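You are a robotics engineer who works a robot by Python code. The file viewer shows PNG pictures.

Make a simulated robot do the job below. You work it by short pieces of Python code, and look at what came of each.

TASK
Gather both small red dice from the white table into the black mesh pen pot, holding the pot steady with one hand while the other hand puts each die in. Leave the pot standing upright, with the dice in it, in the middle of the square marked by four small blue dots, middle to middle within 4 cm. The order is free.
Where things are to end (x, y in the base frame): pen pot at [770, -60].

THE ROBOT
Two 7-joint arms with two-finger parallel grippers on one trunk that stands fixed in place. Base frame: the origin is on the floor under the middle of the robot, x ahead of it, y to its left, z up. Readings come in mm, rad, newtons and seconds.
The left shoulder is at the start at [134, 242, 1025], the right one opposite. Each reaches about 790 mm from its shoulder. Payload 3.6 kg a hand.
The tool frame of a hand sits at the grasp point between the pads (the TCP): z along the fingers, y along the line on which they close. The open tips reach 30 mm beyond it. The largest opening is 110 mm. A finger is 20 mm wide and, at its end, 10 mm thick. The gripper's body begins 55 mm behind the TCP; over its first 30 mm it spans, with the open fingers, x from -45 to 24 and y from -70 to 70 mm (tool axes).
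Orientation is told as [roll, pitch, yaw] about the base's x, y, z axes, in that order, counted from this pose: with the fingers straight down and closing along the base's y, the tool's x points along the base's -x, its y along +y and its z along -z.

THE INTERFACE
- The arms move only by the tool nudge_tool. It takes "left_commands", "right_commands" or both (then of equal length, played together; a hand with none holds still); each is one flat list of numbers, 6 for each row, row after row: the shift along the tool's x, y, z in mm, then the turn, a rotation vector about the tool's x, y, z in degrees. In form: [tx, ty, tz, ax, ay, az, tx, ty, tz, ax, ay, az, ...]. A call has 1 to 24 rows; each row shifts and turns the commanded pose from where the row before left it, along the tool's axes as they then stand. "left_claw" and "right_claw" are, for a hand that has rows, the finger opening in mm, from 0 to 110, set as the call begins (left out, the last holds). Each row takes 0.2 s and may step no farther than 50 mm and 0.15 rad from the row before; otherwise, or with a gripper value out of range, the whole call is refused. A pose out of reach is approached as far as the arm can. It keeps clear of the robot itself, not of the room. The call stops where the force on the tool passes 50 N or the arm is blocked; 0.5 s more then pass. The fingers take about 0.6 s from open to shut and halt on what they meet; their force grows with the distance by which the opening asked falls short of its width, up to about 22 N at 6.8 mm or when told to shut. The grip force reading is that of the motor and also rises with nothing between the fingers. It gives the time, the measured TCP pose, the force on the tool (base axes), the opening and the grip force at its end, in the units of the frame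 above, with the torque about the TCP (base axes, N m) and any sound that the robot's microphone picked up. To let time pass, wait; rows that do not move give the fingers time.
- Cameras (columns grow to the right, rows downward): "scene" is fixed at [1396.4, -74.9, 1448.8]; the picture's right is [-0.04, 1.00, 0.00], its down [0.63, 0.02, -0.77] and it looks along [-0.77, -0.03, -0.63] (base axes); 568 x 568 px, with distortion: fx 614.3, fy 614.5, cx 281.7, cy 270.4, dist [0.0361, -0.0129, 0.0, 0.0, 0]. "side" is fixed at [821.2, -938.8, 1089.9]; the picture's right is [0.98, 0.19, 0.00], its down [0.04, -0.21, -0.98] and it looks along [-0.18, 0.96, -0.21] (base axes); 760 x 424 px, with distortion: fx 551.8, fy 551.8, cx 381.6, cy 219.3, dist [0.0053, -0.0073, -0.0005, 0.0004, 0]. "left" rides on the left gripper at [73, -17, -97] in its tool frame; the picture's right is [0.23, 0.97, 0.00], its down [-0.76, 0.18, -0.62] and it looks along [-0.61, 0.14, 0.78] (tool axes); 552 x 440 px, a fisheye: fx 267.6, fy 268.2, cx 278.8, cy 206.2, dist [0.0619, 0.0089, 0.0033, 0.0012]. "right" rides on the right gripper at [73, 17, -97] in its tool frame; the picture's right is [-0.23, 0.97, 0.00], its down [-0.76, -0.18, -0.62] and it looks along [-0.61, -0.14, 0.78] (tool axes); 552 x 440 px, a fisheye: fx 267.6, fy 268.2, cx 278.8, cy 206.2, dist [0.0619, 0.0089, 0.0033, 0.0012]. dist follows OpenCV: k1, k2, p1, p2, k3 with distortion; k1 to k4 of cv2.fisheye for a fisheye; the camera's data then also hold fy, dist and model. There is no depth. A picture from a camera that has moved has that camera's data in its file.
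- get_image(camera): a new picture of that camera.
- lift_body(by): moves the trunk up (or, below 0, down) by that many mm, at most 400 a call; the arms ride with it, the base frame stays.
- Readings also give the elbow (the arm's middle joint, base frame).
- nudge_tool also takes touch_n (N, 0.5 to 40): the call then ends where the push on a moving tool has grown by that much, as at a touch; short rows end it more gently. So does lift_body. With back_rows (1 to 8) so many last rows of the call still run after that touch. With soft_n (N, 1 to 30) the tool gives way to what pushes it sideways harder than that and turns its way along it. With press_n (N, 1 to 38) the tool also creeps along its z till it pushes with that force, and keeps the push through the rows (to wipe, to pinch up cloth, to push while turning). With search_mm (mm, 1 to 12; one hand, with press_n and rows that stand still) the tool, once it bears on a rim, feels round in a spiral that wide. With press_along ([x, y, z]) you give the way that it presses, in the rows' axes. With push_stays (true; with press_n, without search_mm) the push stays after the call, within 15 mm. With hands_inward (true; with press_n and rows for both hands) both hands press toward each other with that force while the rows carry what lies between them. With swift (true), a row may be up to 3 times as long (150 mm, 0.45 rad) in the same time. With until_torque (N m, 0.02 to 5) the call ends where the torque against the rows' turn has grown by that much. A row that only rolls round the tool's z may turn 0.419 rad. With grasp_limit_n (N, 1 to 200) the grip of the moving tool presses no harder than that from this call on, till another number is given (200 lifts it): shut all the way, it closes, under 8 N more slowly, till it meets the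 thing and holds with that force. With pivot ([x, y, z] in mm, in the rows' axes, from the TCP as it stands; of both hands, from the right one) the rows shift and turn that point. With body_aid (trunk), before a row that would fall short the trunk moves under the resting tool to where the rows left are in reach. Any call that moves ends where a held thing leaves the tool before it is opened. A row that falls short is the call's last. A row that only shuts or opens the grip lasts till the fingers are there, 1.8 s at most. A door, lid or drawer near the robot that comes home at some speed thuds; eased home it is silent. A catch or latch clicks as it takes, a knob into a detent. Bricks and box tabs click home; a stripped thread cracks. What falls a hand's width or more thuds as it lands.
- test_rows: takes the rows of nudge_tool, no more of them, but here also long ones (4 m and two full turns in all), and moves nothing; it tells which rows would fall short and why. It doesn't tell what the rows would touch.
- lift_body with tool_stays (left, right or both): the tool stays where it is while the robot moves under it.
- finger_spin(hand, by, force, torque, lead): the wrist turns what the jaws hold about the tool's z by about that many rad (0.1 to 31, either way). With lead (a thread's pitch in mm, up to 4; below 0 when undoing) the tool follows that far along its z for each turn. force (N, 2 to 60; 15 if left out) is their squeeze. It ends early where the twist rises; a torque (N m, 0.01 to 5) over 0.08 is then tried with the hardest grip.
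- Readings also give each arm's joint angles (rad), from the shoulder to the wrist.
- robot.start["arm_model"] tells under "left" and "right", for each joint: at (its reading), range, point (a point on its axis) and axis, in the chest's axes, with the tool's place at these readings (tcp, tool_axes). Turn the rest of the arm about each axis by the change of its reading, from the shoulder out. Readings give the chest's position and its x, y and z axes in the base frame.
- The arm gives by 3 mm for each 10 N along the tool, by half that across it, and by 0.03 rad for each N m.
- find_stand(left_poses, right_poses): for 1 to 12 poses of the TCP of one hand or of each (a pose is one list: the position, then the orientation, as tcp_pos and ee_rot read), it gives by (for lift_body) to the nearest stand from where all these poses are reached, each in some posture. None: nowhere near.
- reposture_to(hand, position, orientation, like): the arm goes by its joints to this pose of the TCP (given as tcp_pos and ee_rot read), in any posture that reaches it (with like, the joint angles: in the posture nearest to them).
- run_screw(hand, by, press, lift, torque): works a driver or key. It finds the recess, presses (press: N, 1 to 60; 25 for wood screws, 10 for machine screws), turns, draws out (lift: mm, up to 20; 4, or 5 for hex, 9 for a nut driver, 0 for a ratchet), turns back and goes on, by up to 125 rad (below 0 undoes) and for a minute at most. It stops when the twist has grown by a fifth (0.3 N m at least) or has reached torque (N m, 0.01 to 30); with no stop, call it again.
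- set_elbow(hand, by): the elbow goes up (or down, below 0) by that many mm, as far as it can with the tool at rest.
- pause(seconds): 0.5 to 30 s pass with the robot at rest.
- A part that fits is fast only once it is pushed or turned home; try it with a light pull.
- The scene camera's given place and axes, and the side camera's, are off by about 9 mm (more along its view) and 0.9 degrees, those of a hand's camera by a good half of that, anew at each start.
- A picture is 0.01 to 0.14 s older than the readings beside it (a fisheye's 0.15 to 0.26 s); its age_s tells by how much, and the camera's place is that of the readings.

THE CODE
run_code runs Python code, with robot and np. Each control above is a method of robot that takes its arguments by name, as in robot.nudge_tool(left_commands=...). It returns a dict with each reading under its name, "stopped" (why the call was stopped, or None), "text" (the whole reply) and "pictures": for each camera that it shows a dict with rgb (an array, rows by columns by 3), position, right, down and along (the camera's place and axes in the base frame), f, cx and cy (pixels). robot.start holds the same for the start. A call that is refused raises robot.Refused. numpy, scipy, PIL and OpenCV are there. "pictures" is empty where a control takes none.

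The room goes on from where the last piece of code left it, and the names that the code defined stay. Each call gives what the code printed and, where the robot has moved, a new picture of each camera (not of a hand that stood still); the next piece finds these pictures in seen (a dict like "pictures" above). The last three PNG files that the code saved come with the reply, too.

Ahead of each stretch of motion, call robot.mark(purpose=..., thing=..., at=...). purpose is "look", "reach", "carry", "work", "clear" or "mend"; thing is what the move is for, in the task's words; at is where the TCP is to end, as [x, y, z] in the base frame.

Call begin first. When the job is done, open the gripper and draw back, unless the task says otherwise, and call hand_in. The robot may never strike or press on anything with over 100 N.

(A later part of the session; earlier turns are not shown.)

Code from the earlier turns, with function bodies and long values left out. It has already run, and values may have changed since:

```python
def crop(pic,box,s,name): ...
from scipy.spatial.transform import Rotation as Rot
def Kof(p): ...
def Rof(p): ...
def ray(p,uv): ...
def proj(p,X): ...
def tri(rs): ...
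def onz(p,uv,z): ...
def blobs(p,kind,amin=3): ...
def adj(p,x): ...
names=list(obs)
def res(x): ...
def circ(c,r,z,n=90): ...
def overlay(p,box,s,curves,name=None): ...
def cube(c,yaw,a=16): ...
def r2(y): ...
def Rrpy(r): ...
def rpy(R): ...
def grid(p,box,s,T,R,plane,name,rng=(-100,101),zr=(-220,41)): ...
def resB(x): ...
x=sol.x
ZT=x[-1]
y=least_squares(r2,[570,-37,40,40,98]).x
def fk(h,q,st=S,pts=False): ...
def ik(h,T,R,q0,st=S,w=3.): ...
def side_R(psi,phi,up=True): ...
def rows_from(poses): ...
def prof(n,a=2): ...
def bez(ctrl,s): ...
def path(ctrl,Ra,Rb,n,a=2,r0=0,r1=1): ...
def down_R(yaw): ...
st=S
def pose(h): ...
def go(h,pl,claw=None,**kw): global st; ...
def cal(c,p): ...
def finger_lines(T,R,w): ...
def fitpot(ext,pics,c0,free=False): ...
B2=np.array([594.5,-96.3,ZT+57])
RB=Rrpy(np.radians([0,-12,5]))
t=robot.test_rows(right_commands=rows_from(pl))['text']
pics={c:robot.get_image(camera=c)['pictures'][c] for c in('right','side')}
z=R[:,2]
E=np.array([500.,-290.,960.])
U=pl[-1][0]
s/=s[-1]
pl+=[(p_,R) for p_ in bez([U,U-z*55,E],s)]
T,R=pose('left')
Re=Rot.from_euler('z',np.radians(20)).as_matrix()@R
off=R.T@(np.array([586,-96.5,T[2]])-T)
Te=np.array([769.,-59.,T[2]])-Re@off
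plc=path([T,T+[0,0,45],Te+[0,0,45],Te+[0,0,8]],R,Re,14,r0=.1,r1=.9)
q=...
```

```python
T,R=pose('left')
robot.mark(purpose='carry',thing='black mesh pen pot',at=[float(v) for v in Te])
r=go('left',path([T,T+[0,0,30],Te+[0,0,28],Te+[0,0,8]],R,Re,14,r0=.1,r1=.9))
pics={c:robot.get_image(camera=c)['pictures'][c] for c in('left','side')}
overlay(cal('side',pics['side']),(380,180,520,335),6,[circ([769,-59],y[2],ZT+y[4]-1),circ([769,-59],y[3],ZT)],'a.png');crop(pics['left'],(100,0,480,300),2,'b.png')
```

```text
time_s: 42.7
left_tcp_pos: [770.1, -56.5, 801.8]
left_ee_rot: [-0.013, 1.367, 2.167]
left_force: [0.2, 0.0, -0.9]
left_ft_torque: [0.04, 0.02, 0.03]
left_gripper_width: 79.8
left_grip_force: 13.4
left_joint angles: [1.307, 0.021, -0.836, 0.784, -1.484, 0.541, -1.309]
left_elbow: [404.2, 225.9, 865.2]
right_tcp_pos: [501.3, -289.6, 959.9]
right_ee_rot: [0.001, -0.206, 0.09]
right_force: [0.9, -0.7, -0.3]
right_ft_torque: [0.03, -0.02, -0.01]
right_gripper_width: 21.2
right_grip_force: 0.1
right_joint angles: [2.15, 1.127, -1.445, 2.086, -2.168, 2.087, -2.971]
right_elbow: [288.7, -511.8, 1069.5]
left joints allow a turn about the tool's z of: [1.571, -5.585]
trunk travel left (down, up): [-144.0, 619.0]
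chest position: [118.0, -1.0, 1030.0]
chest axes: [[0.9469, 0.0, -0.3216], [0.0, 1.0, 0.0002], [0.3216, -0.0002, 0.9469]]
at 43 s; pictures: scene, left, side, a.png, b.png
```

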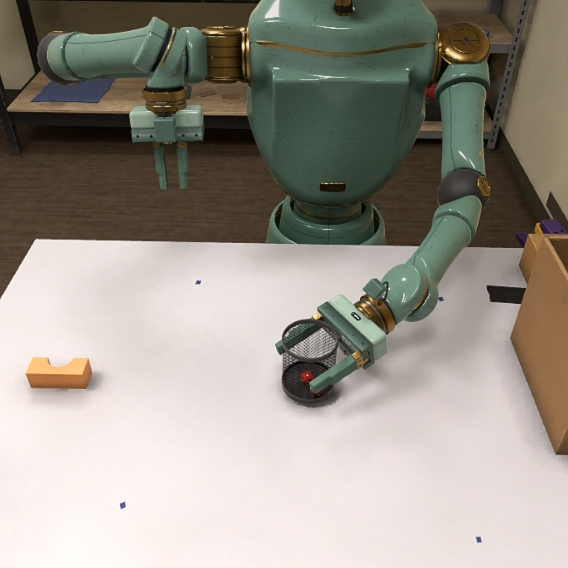

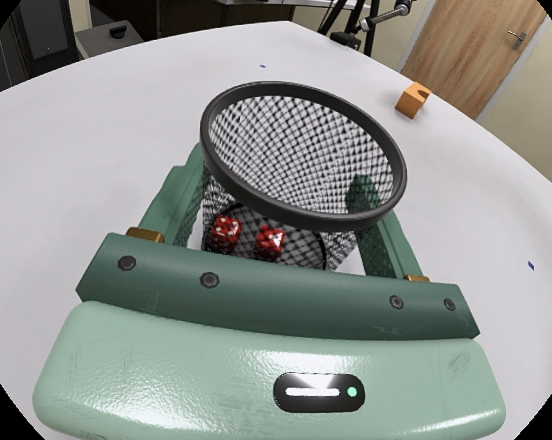

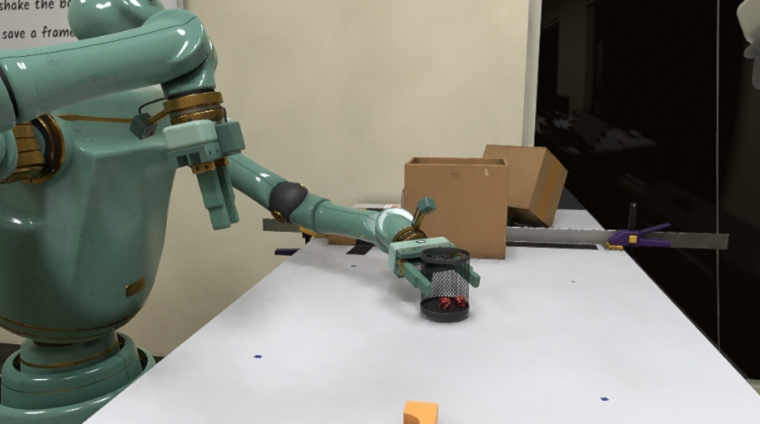

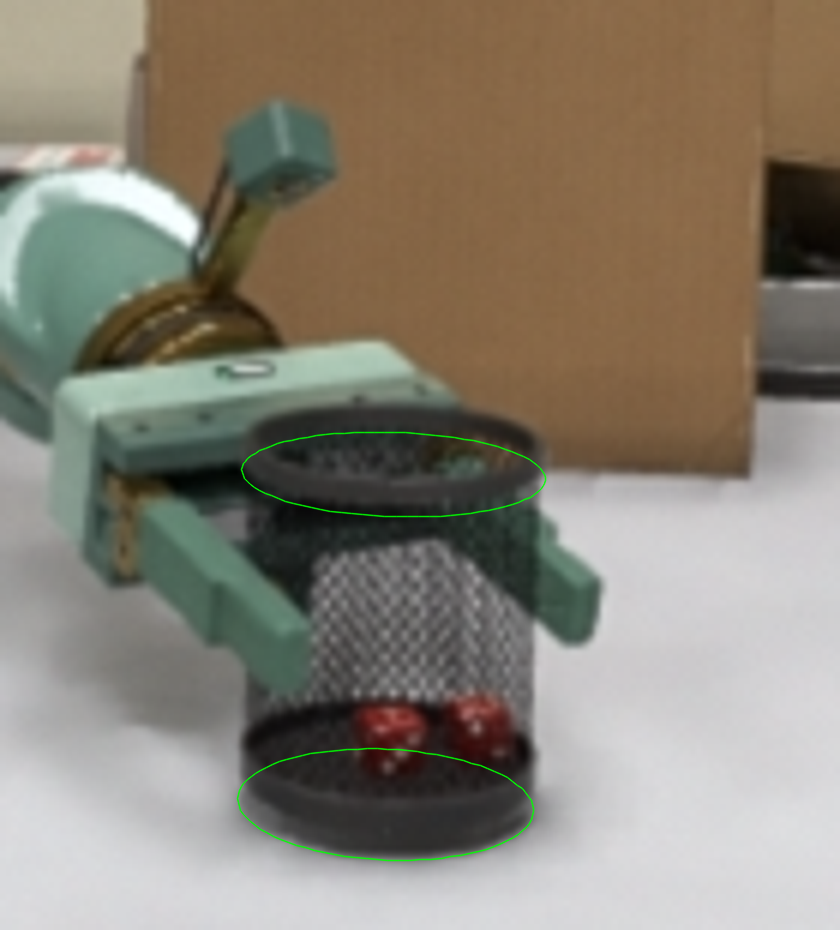

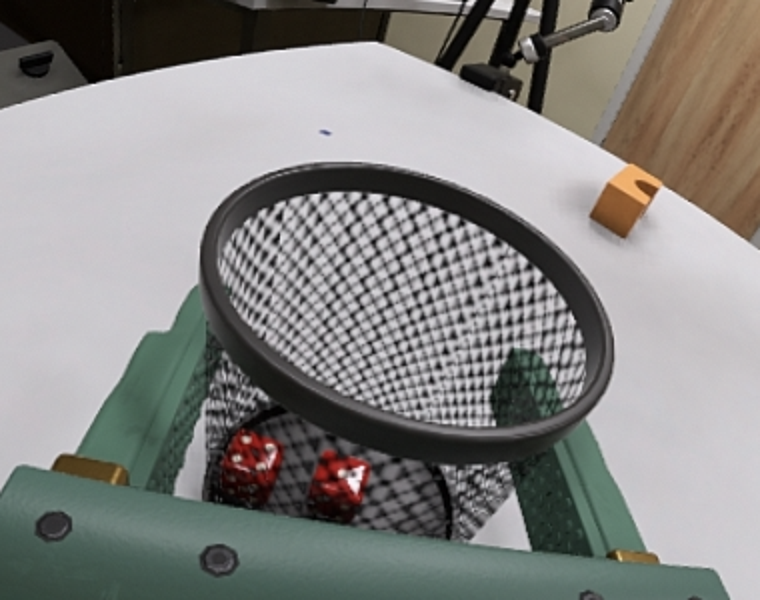

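```python
T,R=pose('left')
r=go('left',[(T-[0,0,d],R) for d in(0,2,4,5,6,7,8)],touch_n=2)
```

```text
time_s: 44.5
left_tcp_pos: [769.1, -56.6, 795.8]
left_ee_rot: [-0.02, 1.364, 2.159]
left_force: [0.0, -0.4, -0.3]
left_ft_torque: [0.04, 0.03, 0.0]
left_gripper_width: 79.8
left_grip_force: 13.1
left_joint angles: [1.299, 0.014, -0.826, 0.766, -1.471, 0.545, -1.344]
left_elbow: [402.3, 222.7, 863.3]
right_tcp_pos: [501.2, -289.7, 959.8]
right_ee_rot: [0.001, -0.206, 0.09]
right_force: [-0.2, 0.0, 0.3]
right_ft_torque: [-0.01, -0.01, -0.02]
right_gripper_width: 21.2
right_grip_force: 0.1
right_joint angles: [2.15, 1.127, -1.445, 2.086, -2.168, 2.087, -2.971]
right_elbow: [288.7, -511.8, 1069.5]
left joints allow a turn about the tool's z of: [1.571, -5.585]
trunk travel left (down, up): [-144.0, 619.0]
chest position: [117.9, -1.0, 1030.0]
chest axes: [[0.9469, 0.0, -0.3214], [0.0, 1.0, 0.0002], [0.3214, -0.0002, 0.9469]]
stopped in row 6 (left hand): the force on the tool changed by as much as was asked; the commanded pose now lies on the row's line, as far along as the tool got
at 45 s; pictures: scene, left, side
```

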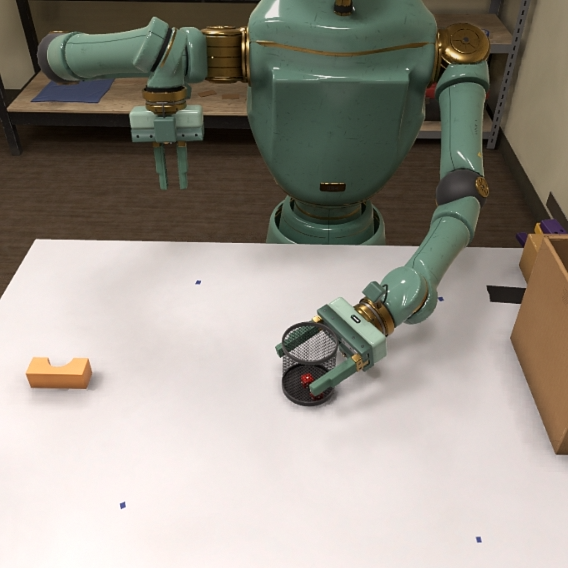

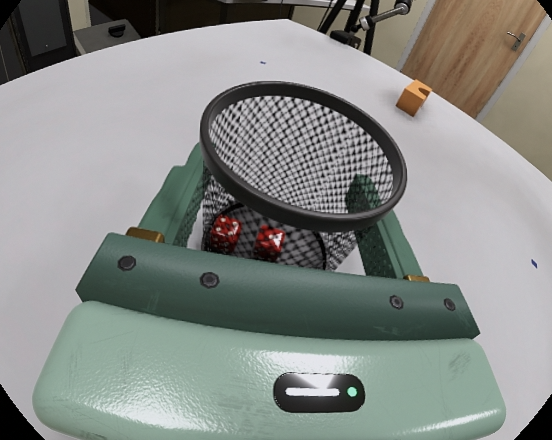

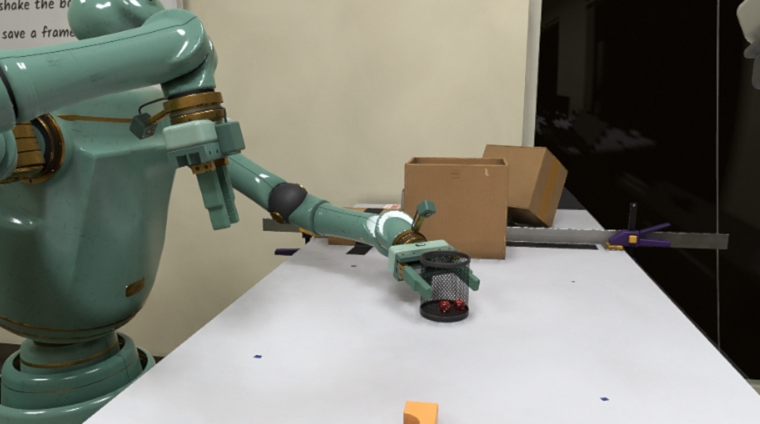

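```python
T,R=pose('left');z=R[:,2];E=T-z*105+[-8,0,75]
robot.mark(purpose='clear',thing='black mesh pen pot',at=[float(v) for v in E])
r=go('left',[(T,R),(T,R)],claw=110)
if st['left_gripper_width']>105:
    T,R=pose('left');r=go('left',path([T,T-z*80+[0,0,10],E],R,R,8))
pics={c:robot.get_image(camera=c)['pictures'][c] for c in('left','side','scene')}
cv=[circ([770,-60],y[2],ZT+y[4]-1),circ([770,-60],y[3],ZT)]
D={n:x[24+3*j:27+3*j] for j,n in enumerate(names)}
overlay(cal('side',pics['side']),(380,200,520,335),6,cv,'a.png')
overlay(cal('scene',pics['scene']),(250,295,380,425),7,cv+[np.linspace(D['bA'],D['bD'],30),np.linspace(D['bB'],D['bC'],30)],'b.png')
```

```text
time_s: 45.1
left_tcp_pos: [769.6, -56.2, 795.9]
left_ee_rot: [-0.017, 1.366, 2.163]
left_force: [-0.2, 0.0, -0.3]
left_mean force: [-0.04, -0.27, 0.39]
left_ft_torque: [-0.01, -0.02, -0.05]
left_gripper_width: 109.4
left_grip_force: 0.0
left_joint angles: [1.302, 0.01, -0.824, 0.759, -1.47, 0.548, -1.347]
left_elbow: [402.3, 222.7, 863.3]
right_tcp_pos: [501.2, -289.6, 959.9]
right_ee_rot: [0.001, -0.206, 0.09]
right_force: [0.1, 0.3, -0.8]
right_mean force: [0.51, 0.01, -0.11]
right_ft_torque: [-0.01, -0.04, 0.01]
right_gripper_width: 21.2
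right_grip_force: 0.2
right_joint angles: [2.15, 1.127, -1.445, 2.086, -2.168, 2.087, -2.971]
right_elbow: [288.7, -511.8, 1069.5]
left joints allow a turn about the tool's z of: [1.571, -5.585]
trunk travel left (down, up): [-144.0, 619.0]
chest position: [117.8, -0.9, 1030.0]
chest axes: [[0.9469, 0.0, -0.3214], [0.0, 1.0, 0.0001], [0.3214, -0.0001, 0.9469]]
time_s: 47.1
left_tcp_pos: [701.4, 27.2, 893.1]
left_ee_rot: [-0.021, 1.365, 2.159]
left_force: [0.3, 0.2, -0.1]
left_ft_torque: [0.0, -0.01, -0.04]
left_gripper_width: 109.4
left_grip_force: 0.1
left_joint angles: [1.321, 0.501, -0.988, 1.532, -1.915, 0.525, -0.449]
left_elbow: [382.5, 370.7, 884.6]
right_tcp_pos: [501.1, -289.5, 960.0]
right_ee_rot: [0.001, -0.206, 0.09]
right_force: [-0.3, -0.9, 0.3]
right_ft_torque: [0.02, 0.01, -0.01]
right_gripper_width: 21.2
right_grip_force: 0.1
right_joint angles: [2.15, 1.127, -1.445, 2.086, -2.168, 2.087, -2.971]
right_elbow: [288.7, -511.8, 1069.5]
left joints allow a turn about the tool's z of: [4.189, -4.363]
trunk travel left (down, up): [-144.0, 619.0]
chest position: [117.7, -0.8, 1030.0]
chest axes: [[0.947, 0.0, -0.3213], [0.0, 1.0, 0.0], [0.3213, 0.0, 0.947]]
at 47 s; pictures: scene, left, side, a.png, b.png
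```

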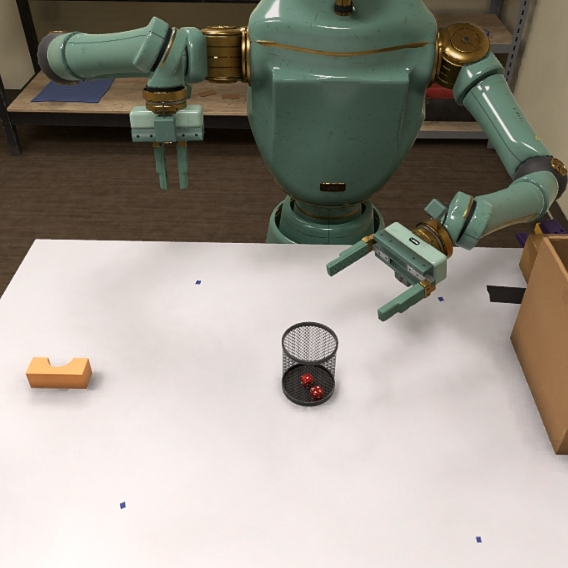

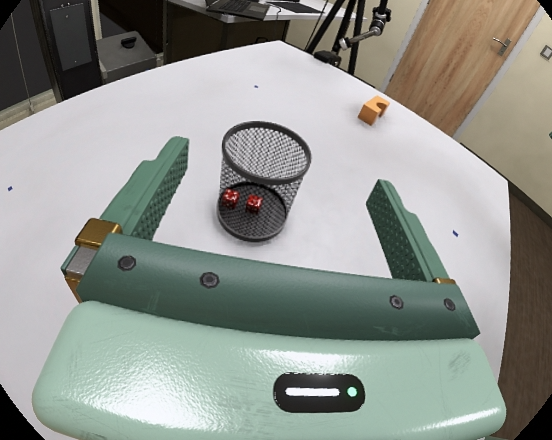

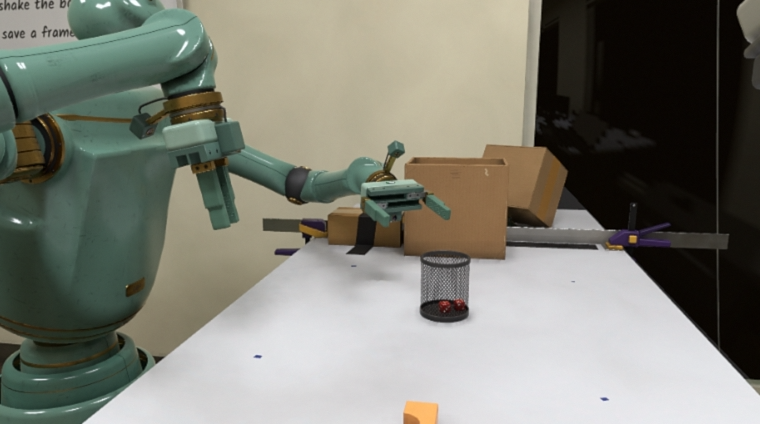

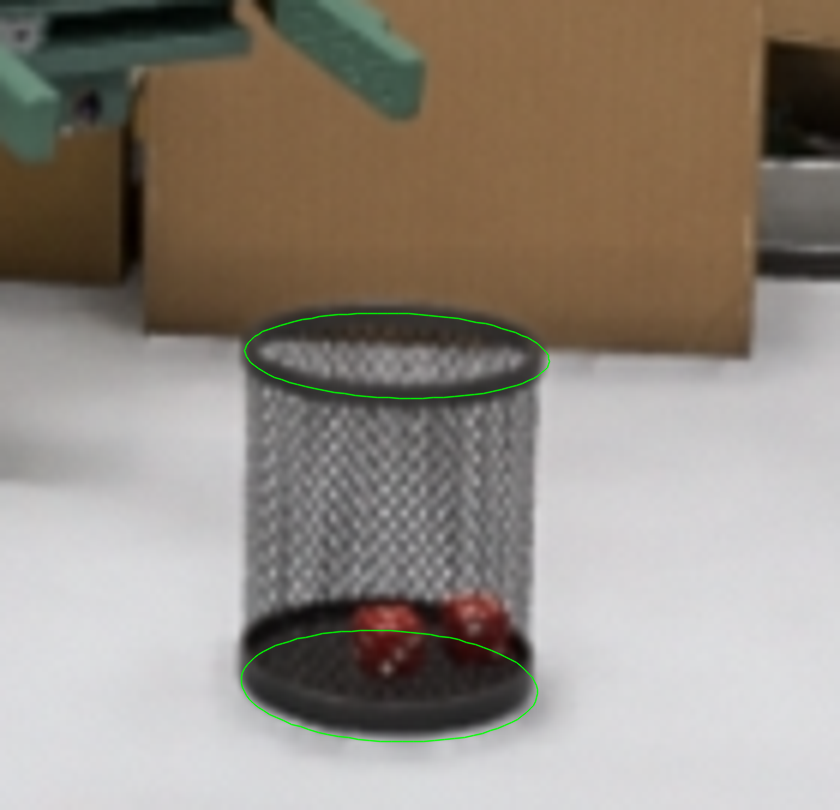

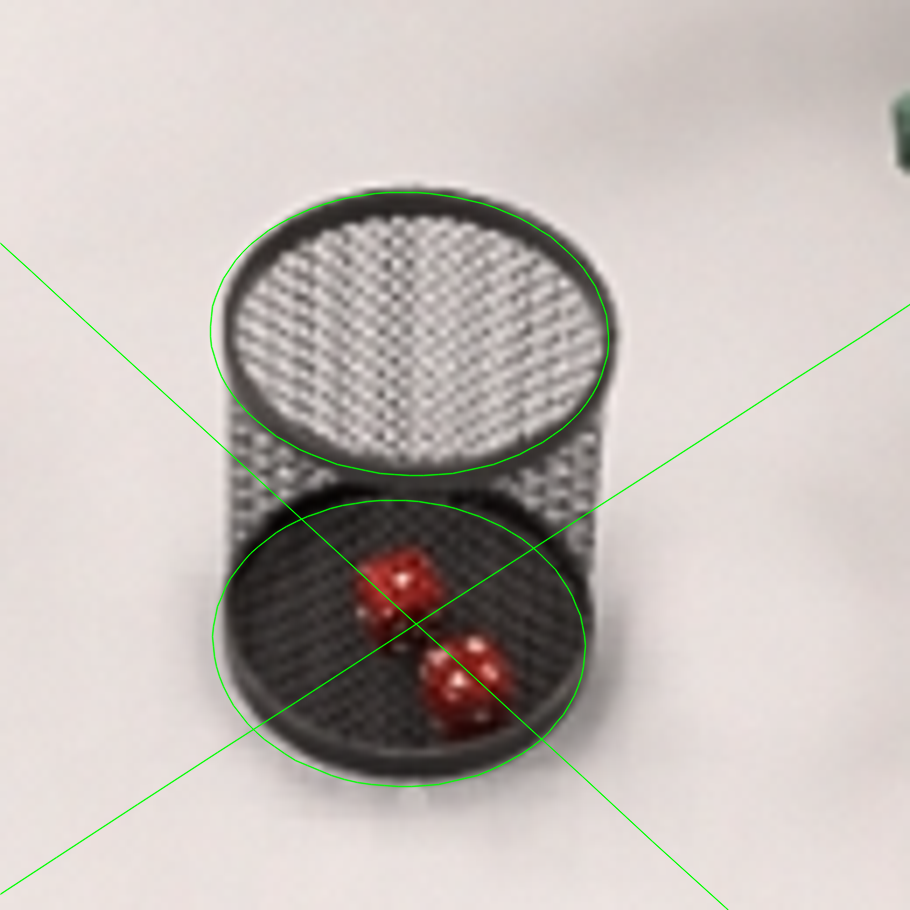

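Request:
hand_in()

```text
Handed in.
```

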